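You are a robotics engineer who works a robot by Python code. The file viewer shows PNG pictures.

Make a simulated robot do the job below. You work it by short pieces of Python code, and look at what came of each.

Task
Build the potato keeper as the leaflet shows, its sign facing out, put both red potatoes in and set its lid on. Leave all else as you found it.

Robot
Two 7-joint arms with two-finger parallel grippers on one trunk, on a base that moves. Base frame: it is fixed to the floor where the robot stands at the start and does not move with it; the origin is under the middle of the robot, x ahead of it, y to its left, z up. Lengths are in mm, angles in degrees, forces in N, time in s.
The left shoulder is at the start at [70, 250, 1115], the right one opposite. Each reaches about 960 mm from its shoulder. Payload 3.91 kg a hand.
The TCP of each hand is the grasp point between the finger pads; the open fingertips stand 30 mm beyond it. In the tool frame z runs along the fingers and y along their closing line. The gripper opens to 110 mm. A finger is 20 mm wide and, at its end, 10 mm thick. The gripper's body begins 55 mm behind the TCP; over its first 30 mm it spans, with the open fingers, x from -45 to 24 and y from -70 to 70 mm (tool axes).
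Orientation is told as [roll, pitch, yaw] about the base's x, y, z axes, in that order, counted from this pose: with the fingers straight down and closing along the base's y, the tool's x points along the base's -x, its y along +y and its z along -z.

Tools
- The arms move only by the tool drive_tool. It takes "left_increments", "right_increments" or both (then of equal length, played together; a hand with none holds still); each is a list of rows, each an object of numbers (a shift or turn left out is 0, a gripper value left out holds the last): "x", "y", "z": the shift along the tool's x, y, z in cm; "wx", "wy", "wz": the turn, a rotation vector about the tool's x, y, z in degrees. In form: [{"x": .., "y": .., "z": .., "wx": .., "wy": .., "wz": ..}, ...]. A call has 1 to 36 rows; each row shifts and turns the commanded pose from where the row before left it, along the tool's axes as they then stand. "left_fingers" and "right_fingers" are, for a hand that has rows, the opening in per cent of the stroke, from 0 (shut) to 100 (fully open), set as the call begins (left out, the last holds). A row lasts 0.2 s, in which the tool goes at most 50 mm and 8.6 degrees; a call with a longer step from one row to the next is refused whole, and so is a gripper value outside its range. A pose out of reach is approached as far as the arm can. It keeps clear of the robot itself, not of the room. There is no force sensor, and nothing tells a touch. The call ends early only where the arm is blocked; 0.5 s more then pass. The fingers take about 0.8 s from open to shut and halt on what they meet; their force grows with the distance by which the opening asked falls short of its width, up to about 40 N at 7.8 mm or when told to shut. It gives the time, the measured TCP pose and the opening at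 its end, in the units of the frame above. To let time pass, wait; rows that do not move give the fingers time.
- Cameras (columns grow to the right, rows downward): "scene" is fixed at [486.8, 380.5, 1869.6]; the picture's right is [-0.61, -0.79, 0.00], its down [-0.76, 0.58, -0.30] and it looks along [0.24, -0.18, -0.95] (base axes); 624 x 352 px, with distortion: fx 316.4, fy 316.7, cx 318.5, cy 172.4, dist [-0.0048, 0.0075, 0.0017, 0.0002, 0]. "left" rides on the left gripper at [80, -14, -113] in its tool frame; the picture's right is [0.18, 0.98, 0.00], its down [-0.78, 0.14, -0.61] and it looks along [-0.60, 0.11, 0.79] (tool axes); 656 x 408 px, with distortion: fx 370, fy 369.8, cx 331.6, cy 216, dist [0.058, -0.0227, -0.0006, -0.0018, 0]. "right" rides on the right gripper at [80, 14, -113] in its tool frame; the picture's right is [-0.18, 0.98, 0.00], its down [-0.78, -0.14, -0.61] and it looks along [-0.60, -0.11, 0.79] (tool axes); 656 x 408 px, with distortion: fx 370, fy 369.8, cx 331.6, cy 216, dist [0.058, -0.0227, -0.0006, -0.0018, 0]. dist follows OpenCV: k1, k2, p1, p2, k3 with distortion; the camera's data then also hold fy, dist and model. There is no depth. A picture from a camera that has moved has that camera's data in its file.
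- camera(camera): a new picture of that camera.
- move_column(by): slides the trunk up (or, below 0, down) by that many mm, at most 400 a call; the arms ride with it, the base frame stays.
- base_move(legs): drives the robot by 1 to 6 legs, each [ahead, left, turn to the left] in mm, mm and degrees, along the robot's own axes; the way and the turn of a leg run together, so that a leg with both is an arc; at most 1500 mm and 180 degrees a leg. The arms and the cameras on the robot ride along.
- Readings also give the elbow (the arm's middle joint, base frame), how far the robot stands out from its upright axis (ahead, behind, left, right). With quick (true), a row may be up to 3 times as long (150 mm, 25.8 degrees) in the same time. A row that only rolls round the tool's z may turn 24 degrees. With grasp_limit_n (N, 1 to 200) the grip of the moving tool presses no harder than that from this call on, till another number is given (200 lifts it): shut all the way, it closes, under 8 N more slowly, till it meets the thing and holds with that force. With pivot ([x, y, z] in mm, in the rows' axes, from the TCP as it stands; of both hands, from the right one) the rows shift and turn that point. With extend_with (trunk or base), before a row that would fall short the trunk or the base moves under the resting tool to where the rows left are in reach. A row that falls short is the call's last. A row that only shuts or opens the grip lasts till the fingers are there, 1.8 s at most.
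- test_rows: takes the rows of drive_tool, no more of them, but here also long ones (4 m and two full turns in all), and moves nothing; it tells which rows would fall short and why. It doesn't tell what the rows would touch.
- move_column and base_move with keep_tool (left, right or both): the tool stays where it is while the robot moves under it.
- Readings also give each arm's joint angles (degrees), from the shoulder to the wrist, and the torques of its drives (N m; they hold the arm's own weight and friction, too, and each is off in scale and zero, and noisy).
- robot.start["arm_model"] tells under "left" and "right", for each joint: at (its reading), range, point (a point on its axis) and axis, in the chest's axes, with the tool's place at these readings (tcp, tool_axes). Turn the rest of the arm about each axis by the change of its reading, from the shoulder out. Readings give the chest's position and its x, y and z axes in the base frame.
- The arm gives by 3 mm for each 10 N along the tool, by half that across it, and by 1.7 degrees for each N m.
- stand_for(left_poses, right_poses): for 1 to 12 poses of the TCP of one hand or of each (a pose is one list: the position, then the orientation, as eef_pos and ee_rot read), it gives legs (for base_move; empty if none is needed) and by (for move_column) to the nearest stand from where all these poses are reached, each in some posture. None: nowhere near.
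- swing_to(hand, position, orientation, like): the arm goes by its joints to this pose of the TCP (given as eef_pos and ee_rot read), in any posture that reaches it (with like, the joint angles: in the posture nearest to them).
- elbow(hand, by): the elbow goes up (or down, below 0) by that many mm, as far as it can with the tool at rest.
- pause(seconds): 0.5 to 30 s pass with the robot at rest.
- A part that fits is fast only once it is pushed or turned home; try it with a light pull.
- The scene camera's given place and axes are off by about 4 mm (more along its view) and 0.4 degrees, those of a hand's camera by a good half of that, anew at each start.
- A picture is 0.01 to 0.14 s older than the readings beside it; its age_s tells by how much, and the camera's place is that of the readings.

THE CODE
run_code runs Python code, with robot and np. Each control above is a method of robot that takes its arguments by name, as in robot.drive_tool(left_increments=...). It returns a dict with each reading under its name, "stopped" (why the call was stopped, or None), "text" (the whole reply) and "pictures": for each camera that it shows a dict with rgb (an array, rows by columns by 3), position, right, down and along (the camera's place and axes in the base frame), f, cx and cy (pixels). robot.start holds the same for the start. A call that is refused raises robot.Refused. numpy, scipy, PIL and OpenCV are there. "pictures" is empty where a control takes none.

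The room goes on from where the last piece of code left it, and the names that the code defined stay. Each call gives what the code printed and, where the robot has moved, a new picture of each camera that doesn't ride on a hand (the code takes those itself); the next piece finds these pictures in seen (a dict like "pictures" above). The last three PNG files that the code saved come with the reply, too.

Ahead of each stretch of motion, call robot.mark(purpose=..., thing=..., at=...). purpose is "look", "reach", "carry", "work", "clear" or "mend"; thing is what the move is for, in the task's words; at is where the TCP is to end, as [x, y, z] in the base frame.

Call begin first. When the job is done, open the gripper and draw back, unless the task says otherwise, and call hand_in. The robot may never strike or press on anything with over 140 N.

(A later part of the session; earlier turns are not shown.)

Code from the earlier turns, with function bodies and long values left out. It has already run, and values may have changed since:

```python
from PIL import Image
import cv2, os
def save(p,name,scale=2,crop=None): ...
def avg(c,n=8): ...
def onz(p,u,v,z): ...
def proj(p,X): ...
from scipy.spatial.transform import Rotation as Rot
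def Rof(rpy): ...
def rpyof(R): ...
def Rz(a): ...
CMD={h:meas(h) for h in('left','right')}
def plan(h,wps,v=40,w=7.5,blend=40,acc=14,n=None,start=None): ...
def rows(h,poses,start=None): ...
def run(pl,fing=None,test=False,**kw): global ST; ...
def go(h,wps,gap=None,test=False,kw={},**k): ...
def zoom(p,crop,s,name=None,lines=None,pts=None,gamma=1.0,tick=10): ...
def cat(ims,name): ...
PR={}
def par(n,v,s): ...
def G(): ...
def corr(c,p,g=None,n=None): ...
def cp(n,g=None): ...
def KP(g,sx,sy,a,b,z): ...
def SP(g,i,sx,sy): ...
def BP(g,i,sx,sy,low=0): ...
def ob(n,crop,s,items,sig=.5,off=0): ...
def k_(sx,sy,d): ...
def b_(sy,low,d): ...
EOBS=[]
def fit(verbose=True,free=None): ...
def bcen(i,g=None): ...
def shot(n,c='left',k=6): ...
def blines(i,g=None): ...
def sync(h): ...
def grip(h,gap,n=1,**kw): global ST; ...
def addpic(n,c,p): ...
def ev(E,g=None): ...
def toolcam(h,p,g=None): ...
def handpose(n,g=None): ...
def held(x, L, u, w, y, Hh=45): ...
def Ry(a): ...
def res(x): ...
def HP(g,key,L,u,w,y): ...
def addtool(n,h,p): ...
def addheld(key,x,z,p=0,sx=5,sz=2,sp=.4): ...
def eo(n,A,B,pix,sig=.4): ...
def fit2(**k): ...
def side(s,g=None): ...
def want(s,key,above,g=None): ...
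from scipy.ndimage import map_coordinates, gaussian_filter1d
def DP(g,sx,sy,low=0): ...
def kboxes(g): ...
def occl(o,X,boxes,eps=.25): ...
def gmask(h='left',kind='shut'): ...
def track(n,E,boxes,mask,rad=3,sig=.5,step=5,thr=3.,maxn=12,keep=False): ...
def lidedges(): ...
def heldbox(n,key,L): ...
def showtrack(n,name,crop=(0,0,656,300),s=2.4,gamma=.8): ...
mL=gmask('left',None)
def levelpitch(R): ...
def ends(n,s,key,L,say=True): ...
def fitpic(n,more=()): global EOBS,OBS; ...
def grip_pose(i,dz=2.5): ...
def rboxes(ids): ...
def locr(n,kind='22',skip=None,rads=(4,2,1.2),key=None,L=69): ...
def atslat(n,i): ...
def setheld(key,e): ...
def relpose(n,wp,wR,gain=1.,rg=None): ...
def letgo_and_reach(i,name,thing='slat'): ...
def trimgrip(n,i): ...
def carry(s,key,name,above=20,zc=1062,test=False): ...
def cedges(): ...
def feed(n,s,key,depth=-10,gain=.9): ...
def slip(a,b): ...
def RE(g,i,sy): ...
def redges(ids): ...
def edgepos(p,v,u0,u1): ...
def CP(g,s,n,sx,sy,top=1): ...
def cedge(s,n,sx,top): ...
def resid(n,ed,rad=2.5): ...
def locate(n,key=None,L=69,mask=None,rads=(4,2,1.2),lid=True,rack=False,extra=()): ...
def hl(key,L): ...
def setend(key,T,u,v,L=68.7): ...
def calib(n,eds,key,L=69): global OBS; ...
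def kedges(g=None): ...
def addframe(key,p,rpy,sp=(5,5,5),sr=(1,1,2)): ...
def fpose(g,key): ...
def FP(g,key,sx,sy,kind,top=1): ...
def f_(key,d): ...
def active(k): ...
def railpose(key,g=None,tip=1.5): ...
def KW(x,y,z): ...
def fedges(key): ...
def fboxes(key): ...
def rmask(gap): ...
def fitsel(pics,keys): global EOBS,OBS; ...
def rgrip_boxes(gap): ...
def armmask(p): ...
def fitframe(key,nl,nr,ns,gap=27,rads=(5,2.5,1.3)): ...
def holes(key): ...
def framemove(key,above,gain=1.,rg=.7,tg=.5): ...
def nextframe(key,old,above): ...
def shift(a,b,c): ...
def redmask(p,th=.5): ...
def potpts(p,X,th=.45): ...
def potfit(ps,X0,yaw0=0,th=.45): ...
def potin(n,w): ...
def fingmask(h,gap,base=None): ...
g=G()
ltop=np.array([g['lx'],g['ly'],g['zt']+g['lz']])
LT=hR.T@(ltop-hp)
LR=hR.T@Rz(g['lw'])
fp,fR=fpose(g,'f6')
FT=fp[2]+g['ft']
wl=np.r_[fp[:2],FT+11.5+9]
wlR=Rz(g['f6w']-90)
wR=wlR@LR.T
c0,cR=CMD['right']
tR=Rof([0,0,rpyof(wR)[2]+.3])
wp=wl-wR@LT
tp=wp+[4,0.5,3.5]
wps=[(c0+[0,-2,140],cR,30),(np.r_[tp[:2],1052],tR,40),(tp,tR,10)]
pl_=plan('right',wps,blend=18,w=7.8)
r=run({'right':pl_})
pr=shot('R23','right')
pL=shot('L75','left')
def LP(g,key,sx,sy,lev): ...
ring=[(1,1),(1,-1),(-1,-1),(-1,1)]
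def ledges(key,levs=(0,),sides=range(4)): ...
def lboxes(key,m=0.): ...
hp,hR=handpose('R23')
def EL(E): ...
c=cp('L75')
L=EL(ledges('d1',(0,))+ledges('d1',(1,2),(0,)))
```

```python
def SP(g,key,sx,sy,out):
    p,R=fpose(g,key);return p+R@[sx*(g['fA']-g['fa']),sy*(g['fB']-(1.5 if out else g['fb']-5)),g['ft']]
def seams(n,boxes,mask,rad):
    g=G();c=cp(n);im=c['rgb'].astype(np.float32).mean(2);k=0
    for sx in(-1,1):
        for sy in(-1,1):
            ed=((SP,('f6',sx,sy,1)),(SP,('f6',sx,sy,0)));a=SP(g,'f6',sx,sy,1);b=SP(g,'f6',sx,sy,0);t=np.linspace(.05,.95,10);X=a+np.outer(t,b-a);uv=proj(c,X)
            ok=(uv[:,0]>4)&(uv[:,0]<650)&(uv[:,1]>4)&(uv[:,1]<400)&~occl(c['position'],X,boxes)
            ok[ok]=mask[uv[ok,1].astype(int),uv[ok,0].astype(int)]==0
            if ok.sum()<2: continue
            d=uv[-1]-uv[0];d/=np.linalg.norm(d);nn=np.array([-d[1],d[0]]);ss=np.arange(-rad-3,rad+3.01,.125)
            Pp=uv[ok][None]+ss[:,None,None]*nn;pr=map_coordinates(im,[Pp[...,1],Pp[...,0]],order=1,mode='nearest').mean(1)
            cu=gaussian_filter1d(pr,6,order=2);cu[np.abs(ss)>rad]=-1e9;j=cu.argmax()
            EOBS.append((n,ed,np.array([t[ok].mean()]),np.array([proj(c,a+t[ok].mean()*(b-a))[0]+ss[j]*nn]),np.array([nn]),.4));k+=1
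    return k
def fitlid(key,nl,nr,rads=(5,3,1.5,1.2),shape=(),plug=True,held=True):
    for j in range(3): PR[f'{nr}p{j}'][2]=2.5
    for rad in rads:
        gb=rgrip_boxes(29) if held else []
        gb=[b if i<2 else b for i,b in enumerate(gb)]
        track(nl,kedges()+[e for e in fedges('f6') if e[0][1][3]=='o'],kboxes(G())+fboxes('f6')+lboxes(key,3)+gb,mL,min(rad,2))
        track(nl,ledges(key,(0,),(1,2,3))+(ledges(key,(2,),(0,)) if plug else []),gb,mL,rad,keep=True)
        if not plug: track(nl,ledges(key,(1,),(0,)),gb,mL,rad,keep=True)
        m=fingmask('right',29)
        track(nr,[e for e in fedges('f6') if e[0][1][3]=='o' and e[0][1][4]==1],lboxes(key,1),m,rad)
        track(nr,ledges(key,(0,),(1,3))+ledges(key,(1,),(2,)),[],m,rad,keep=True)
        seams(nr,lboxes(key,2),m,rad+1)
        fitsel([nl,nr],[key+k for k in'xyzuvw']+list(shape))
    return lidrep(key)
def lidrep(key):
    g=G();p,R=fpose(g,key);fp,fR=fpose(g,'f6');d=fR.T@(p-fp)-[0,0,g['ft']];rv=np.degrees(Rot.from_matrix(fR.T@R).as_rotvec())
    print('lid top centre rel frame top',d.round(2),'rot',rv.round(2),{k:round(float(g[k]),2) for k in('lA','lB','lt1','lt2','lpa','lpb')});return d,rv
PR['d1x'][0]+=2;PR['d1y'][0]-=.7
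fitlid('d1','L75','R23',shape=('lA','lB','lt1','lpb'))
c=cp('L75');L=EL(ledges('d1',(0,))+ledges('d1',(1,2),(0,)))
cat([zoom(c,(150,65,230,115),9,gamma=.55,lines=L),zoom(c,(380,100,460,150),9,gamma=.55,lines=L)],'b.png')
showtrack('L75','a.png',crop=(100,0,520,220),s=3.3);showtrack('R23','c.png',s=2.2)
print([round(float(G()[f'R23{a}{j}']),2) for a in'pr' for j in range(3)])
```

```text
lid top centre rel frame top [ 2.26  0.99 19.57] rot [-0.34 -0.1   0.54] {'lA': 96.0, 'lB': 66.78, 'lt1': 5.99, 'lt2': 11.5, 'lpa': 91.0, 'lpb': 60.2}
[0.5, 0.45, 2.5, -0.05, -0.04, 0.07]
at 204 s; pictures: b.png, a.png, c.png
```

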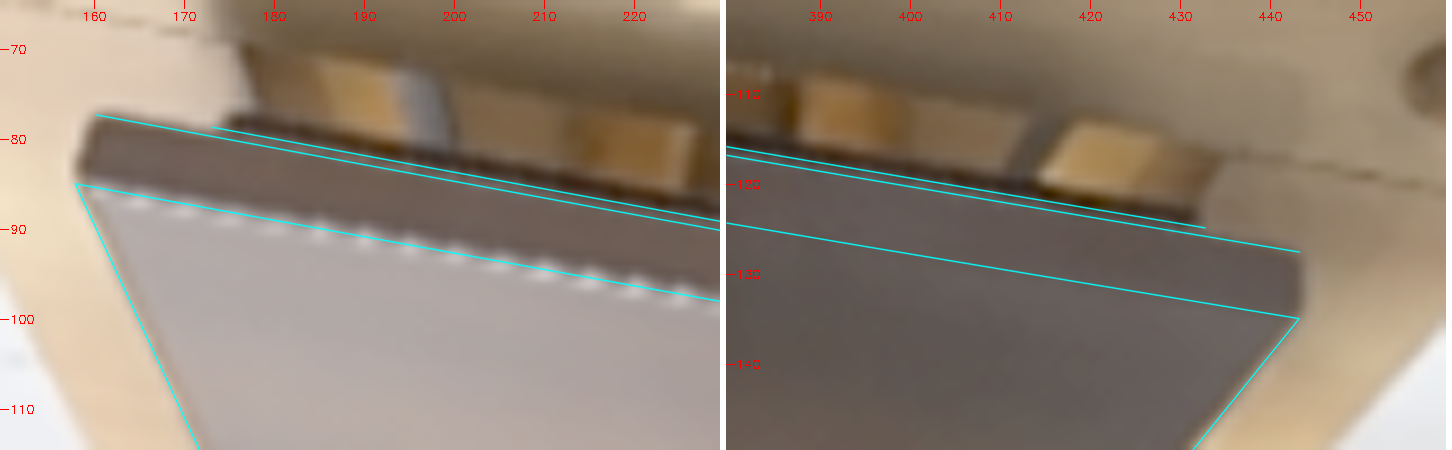

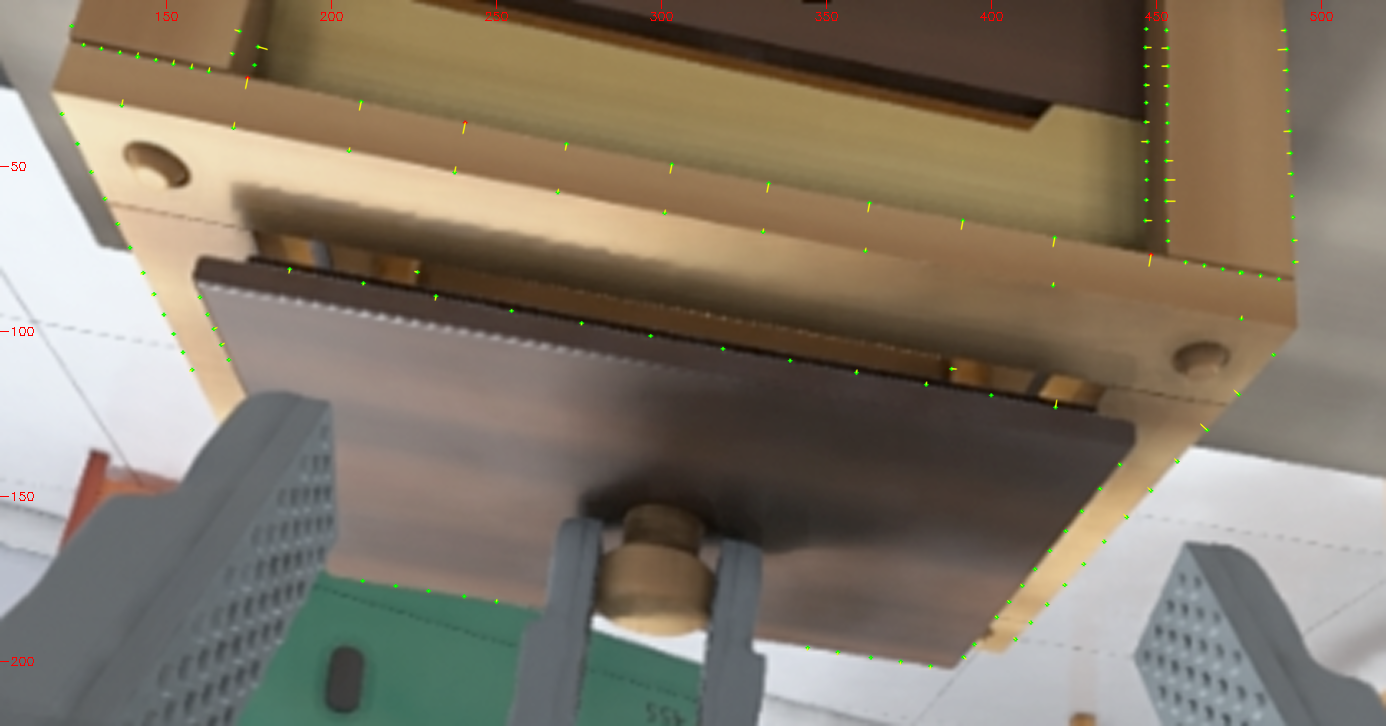

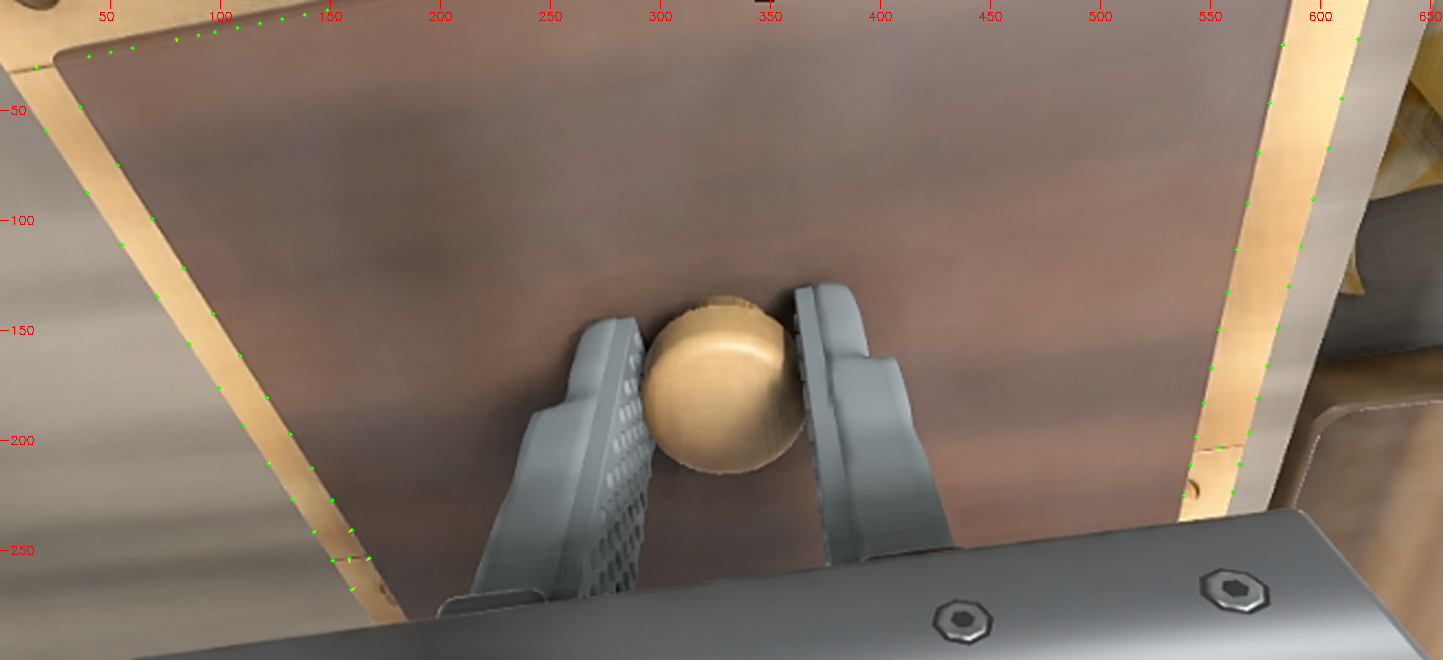

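```python
c0,cR=CMD['right'];g=G();d=Rz(g['f6w'])@np.array([-1.9,-1.0,0]);tR=Rz(-.7)@cR
tp=c0+d+[0,0,-16.5]
robot.mark(purpose='carry',thing='lid',at=[float(x) for x in handpose('R23')[0]+d+[0,0,-13.6]])
r=go('right',[(c0+d+[0,0,-4],tR),(tp,tR)],v=4,blend=1.5);print(r['right_joint torques'])
pr=shot('R24','right');pL=shot('L76','left')
fp,fR=fpose(g,'f6');addframe('d2',fp+[0,0,g['ft']+6.3],(0,0,g['f6w']),(3,3,3),(.7,.7,1))
fitlid('d2','L76','R24',rads=(4,2.5,1.5,1.2),plug=False)
showtrack('L76','a.png',crop=(100,0,520,220),s=3.3);showtrack('R24','c.png',s=2.2)
```

```text
right t 204.9 [ 636.7  354.1 1021.7] [0.2, 0.0, -6.6] gap 28.8 | err [-2.3 -1.8  1.7] [ 0.2  -0.02  0.57] | q [107  13 -89 117 107 -86  80] z 1114.7
[15.96, 0.27, 4.08, -1.59, 0.24, 0.12, 0.06]
lid top centre rel frame top [ 0.2  -0.6   7.28] rot [-0.06  0.1   0.05] {'lA': 96.0, 'lB': 66.78, 'lt1': 5.99, 'lt2': 11.5, 'lpa': 91.0, 'lpb': 60.2}
at 205 s; pictures: scene, a.png, c.png
```

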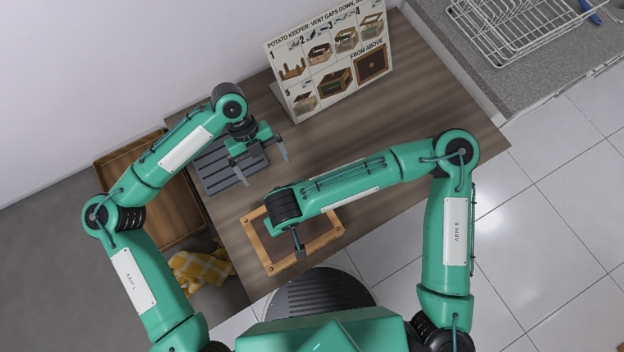

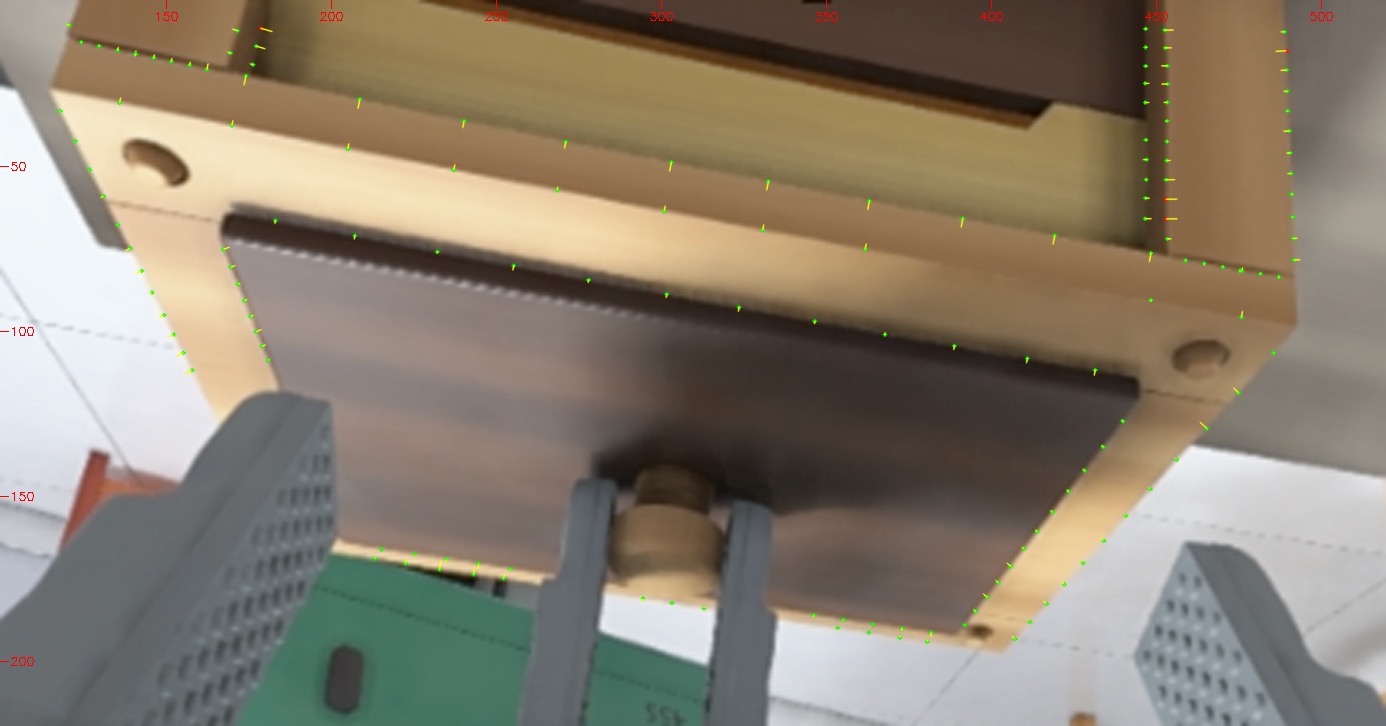

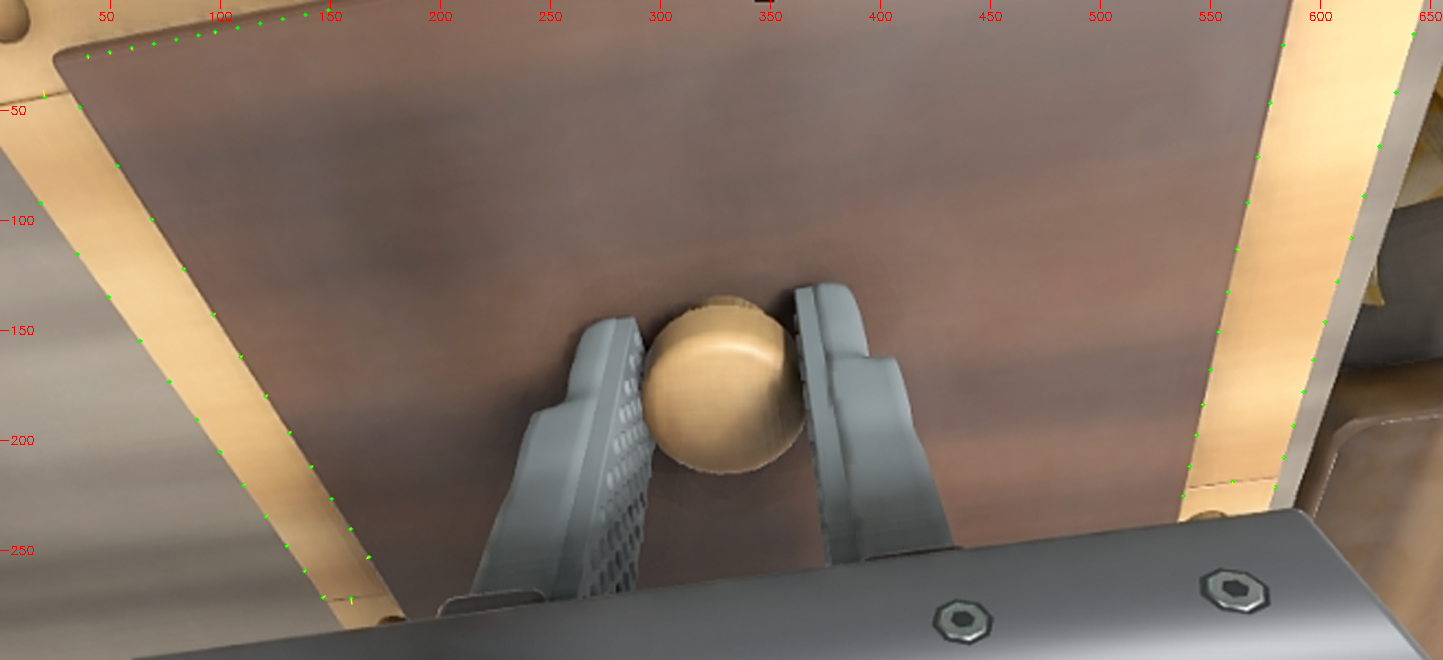

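```python
c0,cR=CMD['right'];tp=c0+[0,0,-6]
robot.mark(purpose='work',thing='lid',at=[float(x) for x in handpose('R24')[0]])
r=go('right',[(tp,cR)],v=4);print(r['right_joint torques'])
pr=shot('R25','right');pL=shot('L77','left');g=G()
addframe('d3',fp+[0,0,g['ft']+7],(0,0,g['f6w']),(3,3,3),(.7,.7,1))
fitlid('d3','L77','R25',rads=(3,2,1.5,1.2),plug=False)
ims=[]
for n in('L76','L77'):
    c=cp(n);ims.append(np.hstack([zoom(c,(150,50,220,90),10,gamma=.6),zoom(c,(395,98,465,138),10,gamma=.6)]))
Image.fromarray(np.vstack(ims)).save('a.png')
```

```text
right t 205.5 [ 636.6  354.2 1021.7] [0.1, -0.2, -6.6] gap 28.8 | err [-2.4 -1.7  7.7] [ 0.08 -0.21  0.57] | q [107  13 -89 117 107 -86  80] z 1114.1
[12.79, 0.28, -1.2, -0.97, -0.32, -0.03, 0.03]
lid top centre rel frame top [ 0.48 -0.99  7.92] rot [ 0.66  0.64 -0.26] {'lA': 96.0, 'lB': 66.78, 'lt1': 5.99, 'lt2': 11.5, 'lpa': 91.0, 'lpb': 60.2}
at 206 s; pictures: scene, a.png
```

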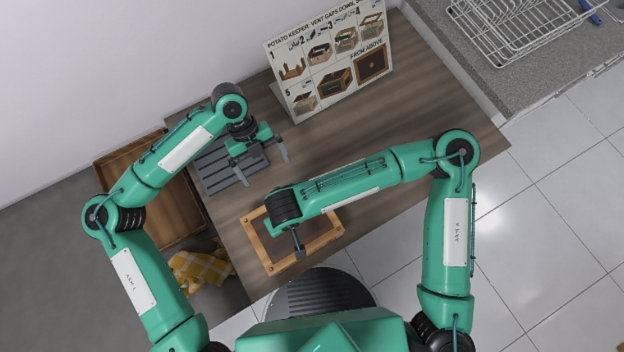

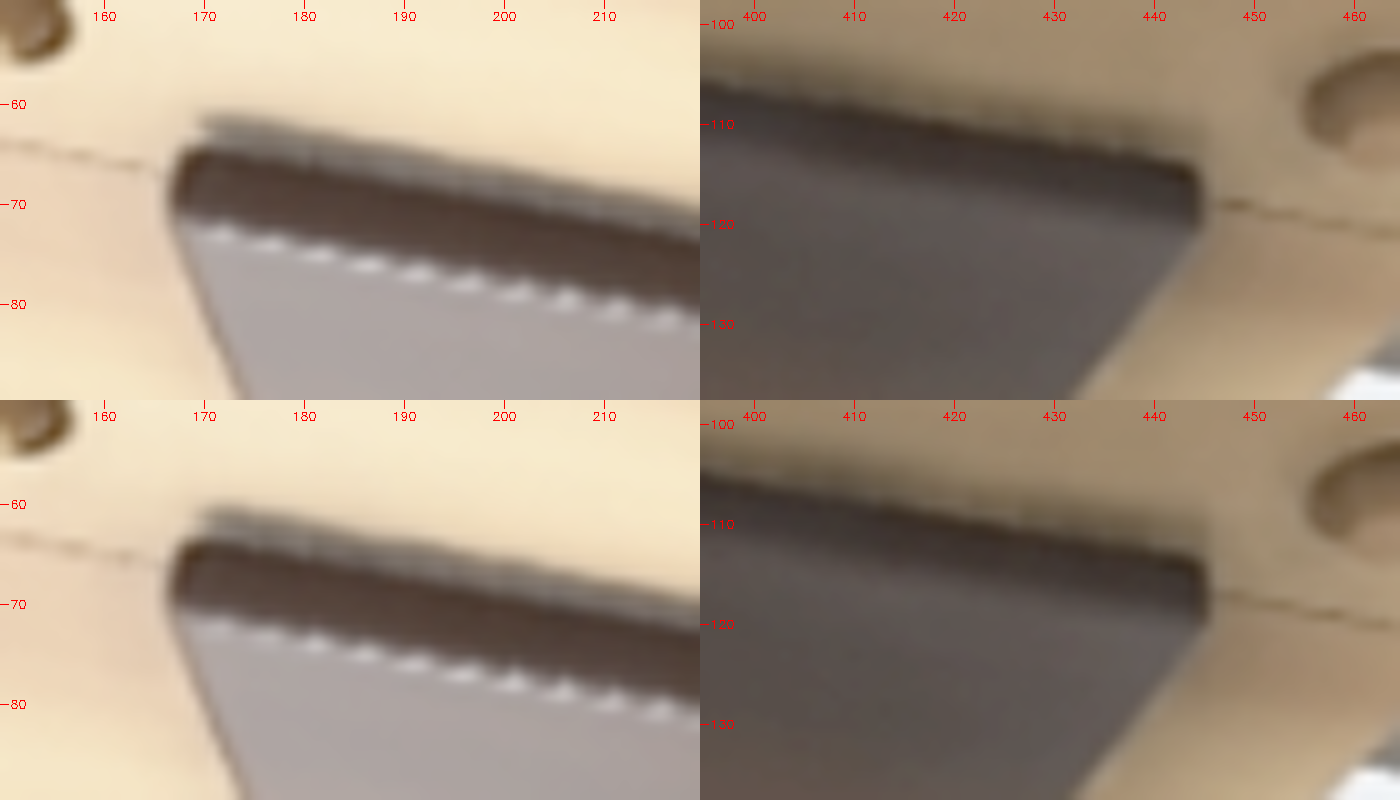

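```python
sc=corr('scene',avg('scene',3));print('table back edge',onz(sc,250,88,862).round(),onz(sc,200,107,862).round())
c0,cR=CMD['right'];c1=c0+[0,0,10]
endR=np.array([545.,255,1115]);l0,lR=CMD['left'];endL=l0+[25,15,75]
plR=plan('right',[(c1+[0,0,55],cR,25),(endR,cR)],blend=22,start=(c1,cR))
plL=plan('left',[(endL,lR)],n=len(plR))
print(robot.test_rows(right_increments=rows('right',[(c1,cR)]+plR))['text']);print(robot.test_rows(left_increments=rows('left',plL))['text'])
robot.mark(purpose='clear',thing='lid',at=[float(x) for x in endR])
go('right',[(c1,cR)],v=8)
grip('right',80)
r=run({'right':plR,'left':plL},{'right':110})
pr=shot('R26','right');pL=shot('L78','left');save(pr,'a.png',2);save(pL,'b.png',2)
s=avg('scene',8);zoom(s,(150,90,430,310),5,'c.png',tick=1000)
```

```text
table back edge [1150.  181.  862.] [1195.  366.  862.]
every row is in reach
every row is in reach
right t 206.1 [ 636.6  354.2 1021.7] [0.1, 0.0, -6.5] gap 28.8 | err [-2.4 -1.7 -2.3] [ 0.1  -0.01  0.67] | q [107  13 -89 117 107 -86  80] z 1113.0
right t 206.9 [ 634.1  356.8 1021.3] [-0.2, 0.2, -6.7] gap 80.1 | err [-4.9  0.9 -2.7] [-0.17  0.22  0.47] | q [107  12 -89 117 107 -86  81] z 1113.4
right t 209.7 [ 542.3  255.9 1112.2] [-0.2, 0.3, -6.7] gap 110.1 | err [-2.7  0.9 -2.8] [-0.16  0.32  0.47] | q [115  33 -80 128 121 -95  75] z 1114.7
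left t 209.7 [ 811.9  341.5 1168.3] [-0.2, -32.9, 173.3] gap 110.0 | err [-1.  -1.  -2.7] [ 0.15 -0.12  0.3 ] | q [ 103   30  -77   83  134 -113  -88] z 1114.7
at 210 s; pictures: scene, a.png, b.png, c.png
```

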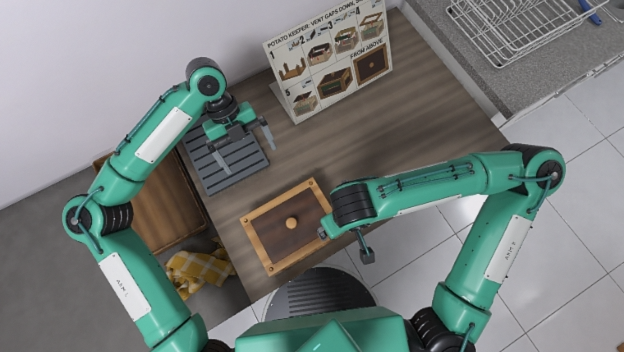

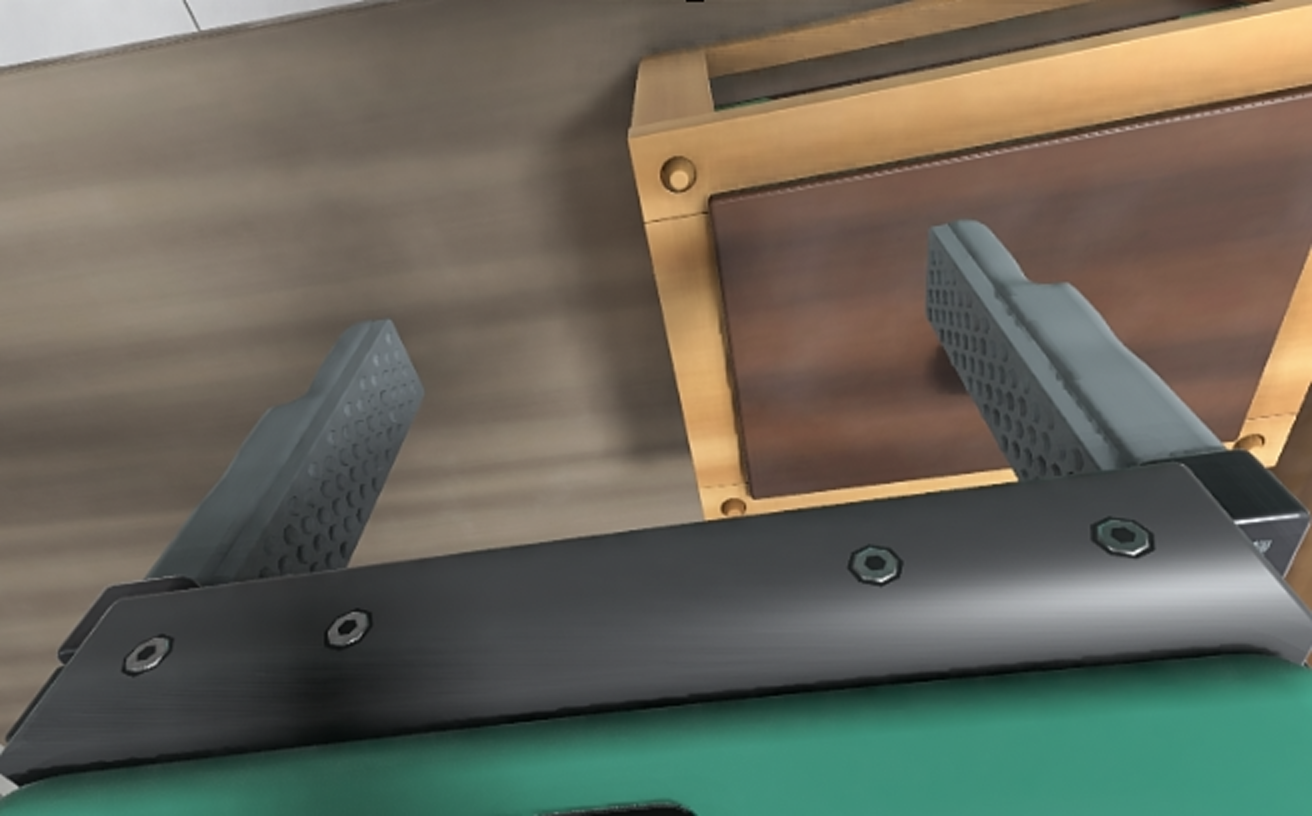

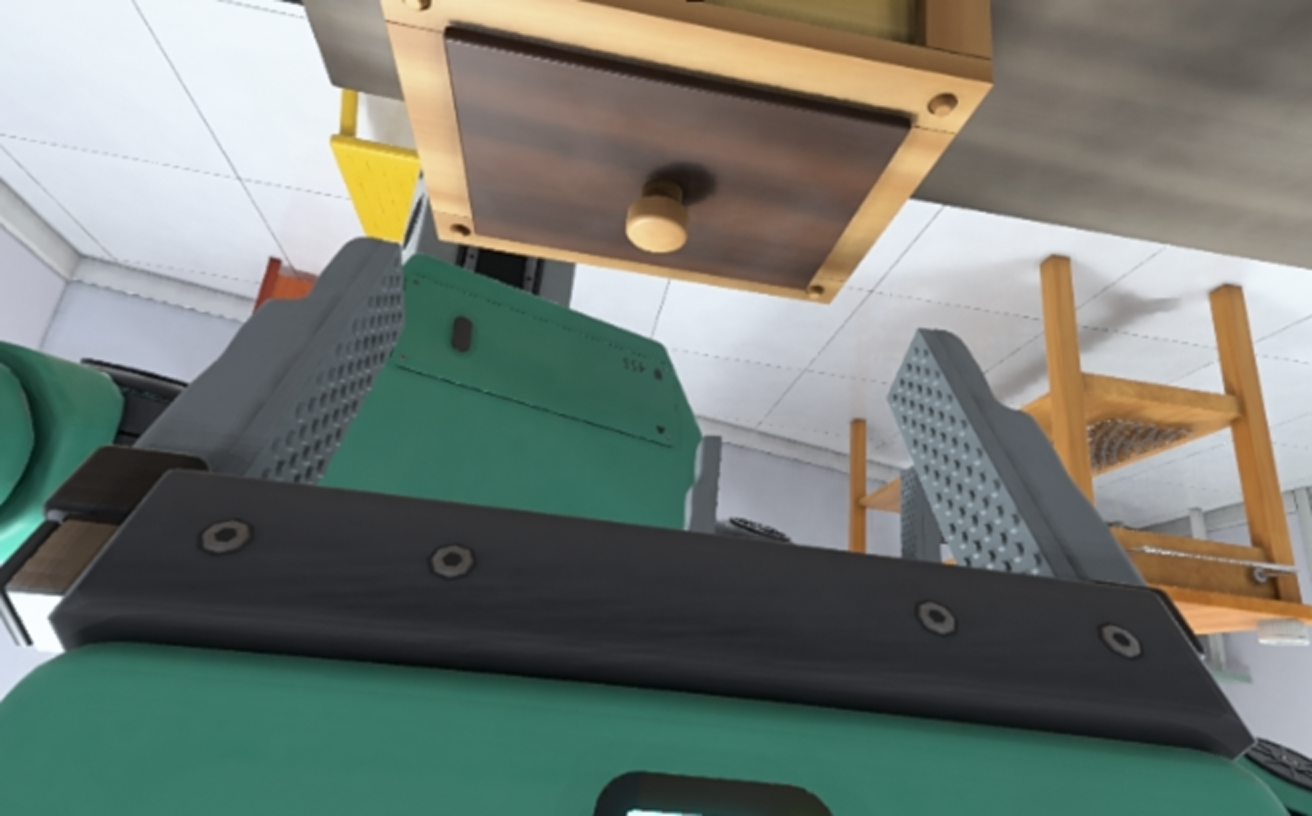

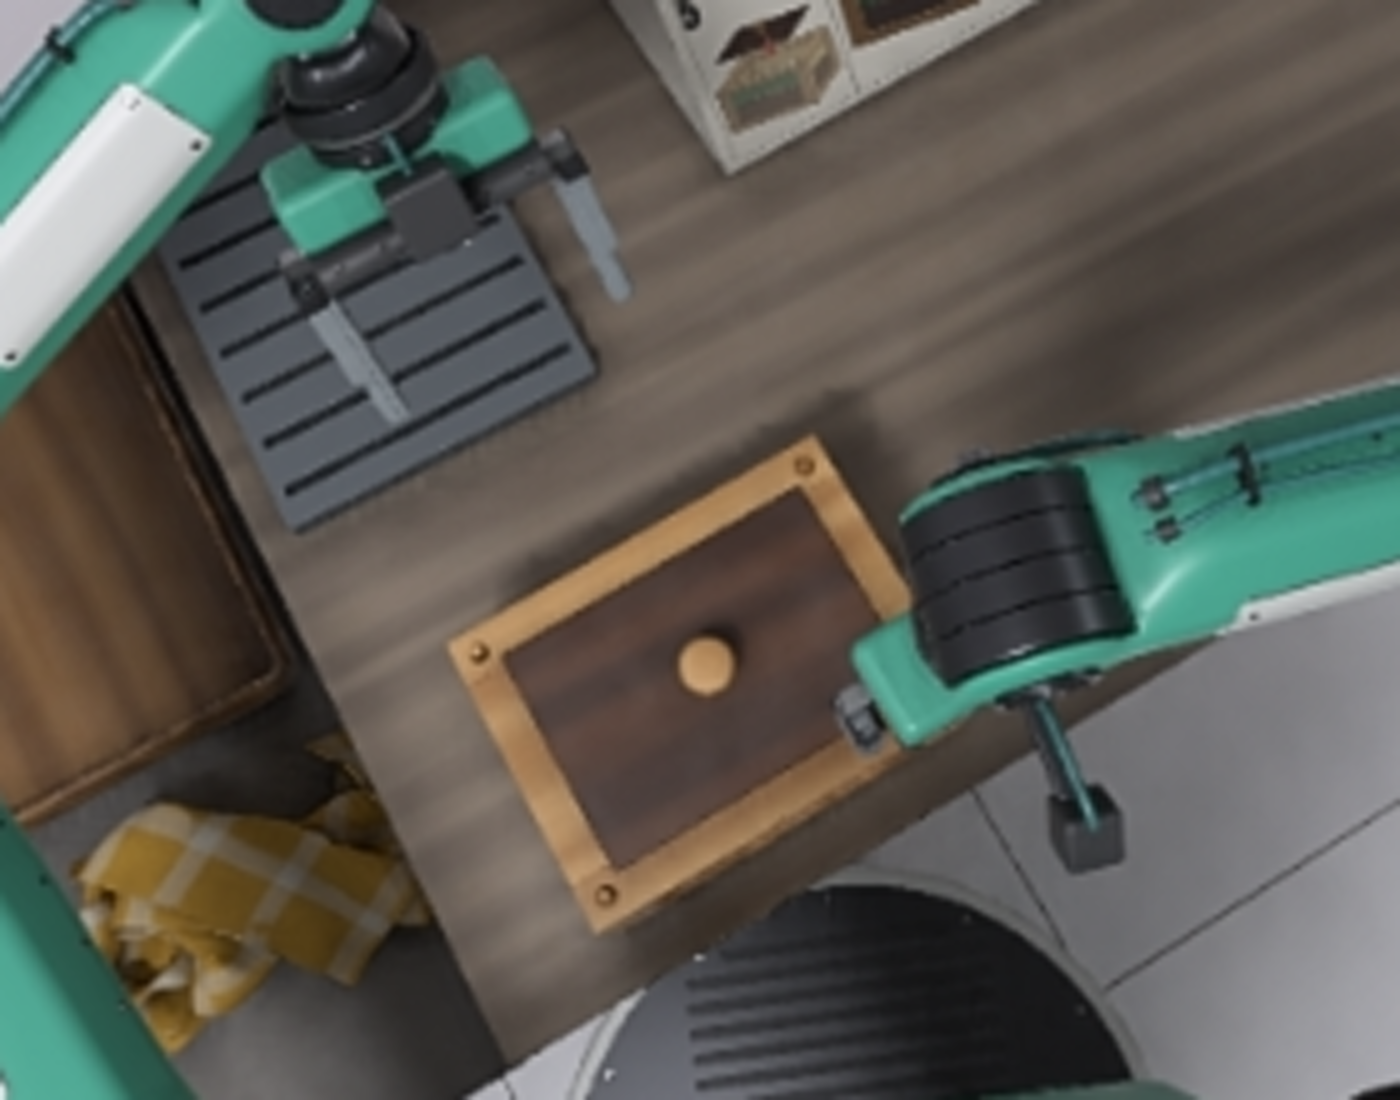

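```python
s0=robot.start['pictures']['scene'] if 'pictures' in robot.start else robot.start['scene']
Image.fromarray(np.vstack([cv2.resize(x['rgb'],None,fx=2,fy=2,interpolation=cv2.INTER_CUBIC) for x in(s0,s)])).save('a.png')
g=G();addframe('d4',fp+[0,0,g['ft']+7.3],(0,0,g['f6w']),(3,3,3),(.7,.7,1));key='d4'
for n in('L78','R26'):
    for j in range(3): PR[f'{n}p{j}'][2]=2.5
FO=[e for e in fedges('f6') if e[0][1][3]=='o' and e[0][1][4]==1]
for rad in(6,4,2,1.2):
    for n,m in(('L78',mL),('R26',fingmask('right',110))): track(n,FO,lboxes(key,1),m,rad)
    fitsel(['L78','R26'],[])
for rad in(3,2,1.2):
    track('L78',FO,lboxes(key,1),mL,1.5);track('L78',ledges(key,(0,),(1,2,3))+ledges(key,(1,),(0,)),[],mL,rad,keep=True)
    m=fingmask('right',110);track('R26',FO,lboxes(key,1),m,1.5);track('R26',ledges(key,(0,),(0,3))+ledges(key,(1,),(2,)),[],m,rad,keep=True)
    fitsel(['L78','R26'],[key+k for k in'xyzuvw'])
lidrep(key)
zoom(cp('R26'),(300,0,656,130),4,'b.png',tick=1000,gamma=.8)
```

```text
lid top centre rel frame top [-1.   -0.38  6.57] rot [-0.12  0.09  0.06] {'lA': 96.0, 'lB': 66.78, 'lt1': 5.99, 'lt2': 11.5, 'lpa': 91.0, 'lpb': 60.2}
at 210 s; pictures: a.png, b.png
```

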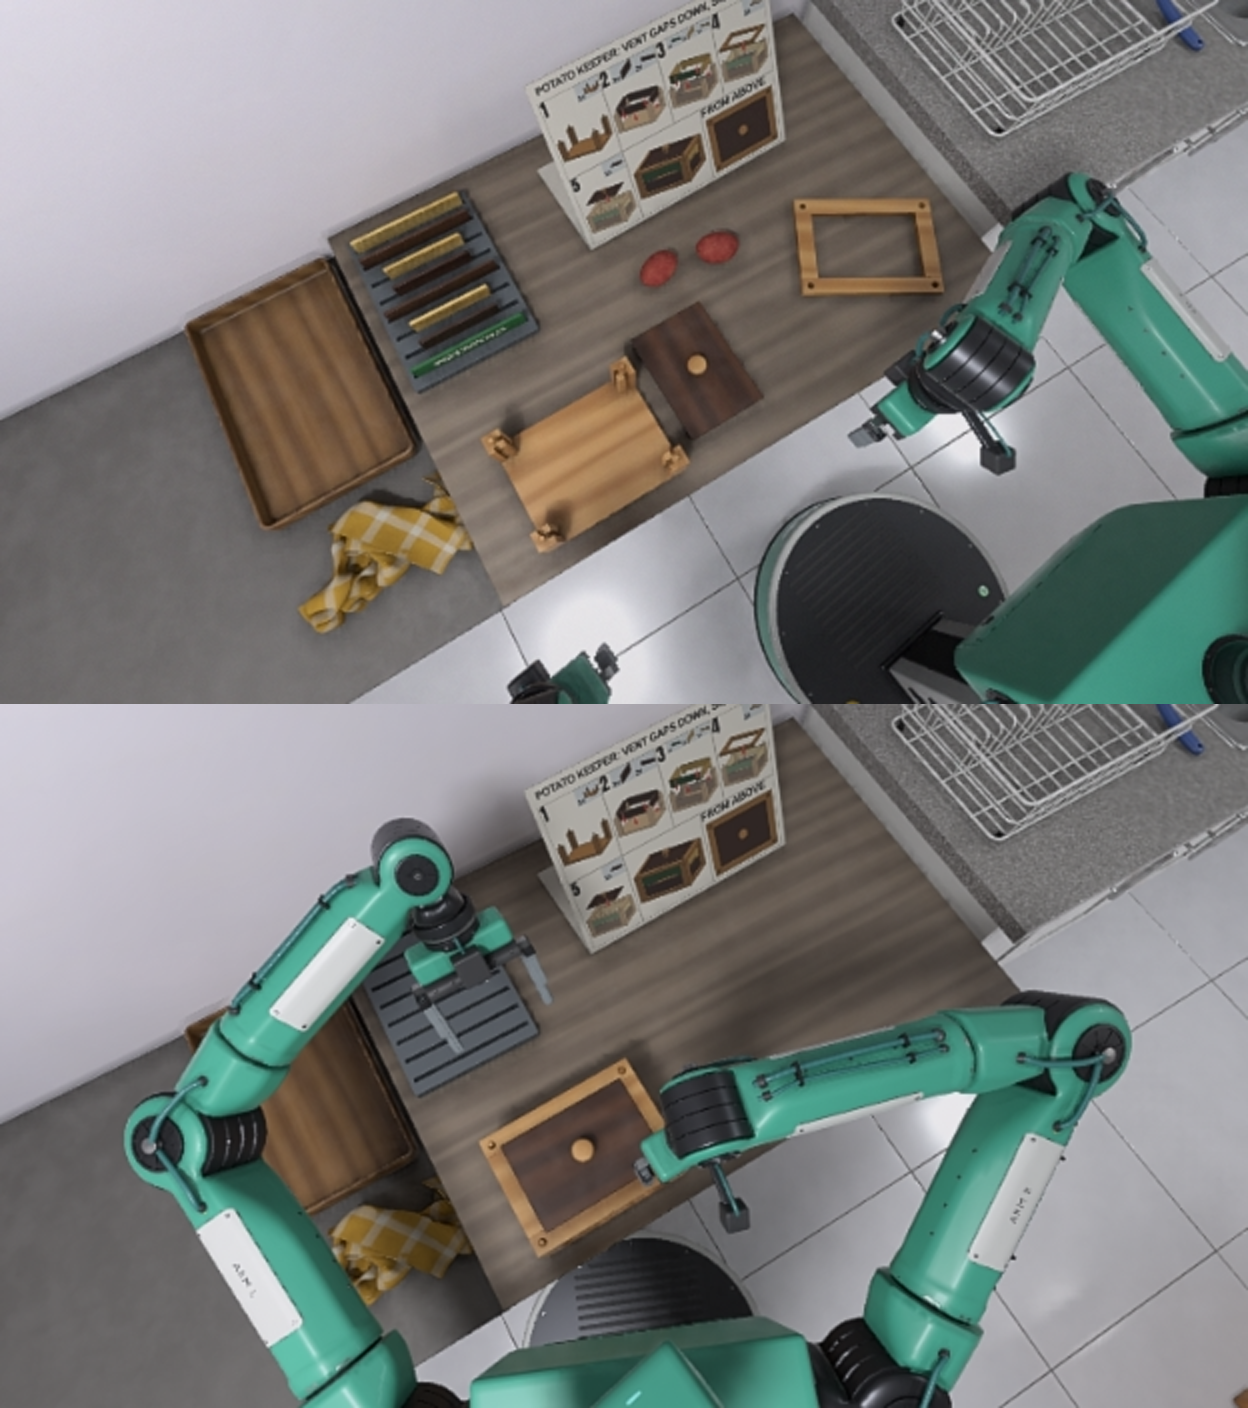

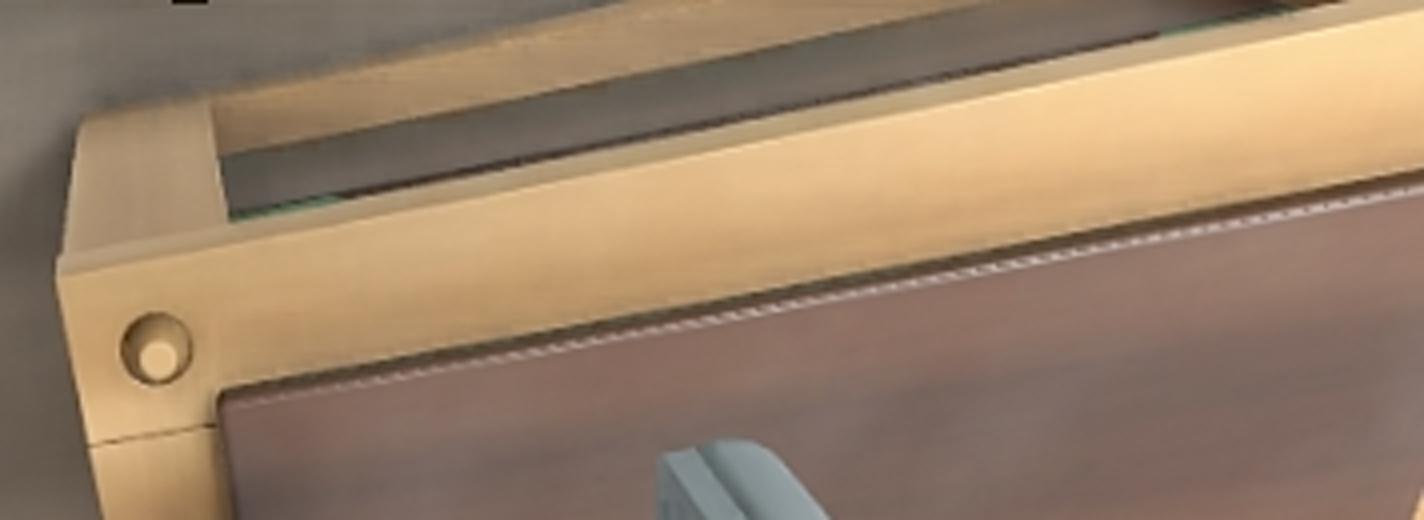

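Request:
hand_in()

```text
Handed in.
```

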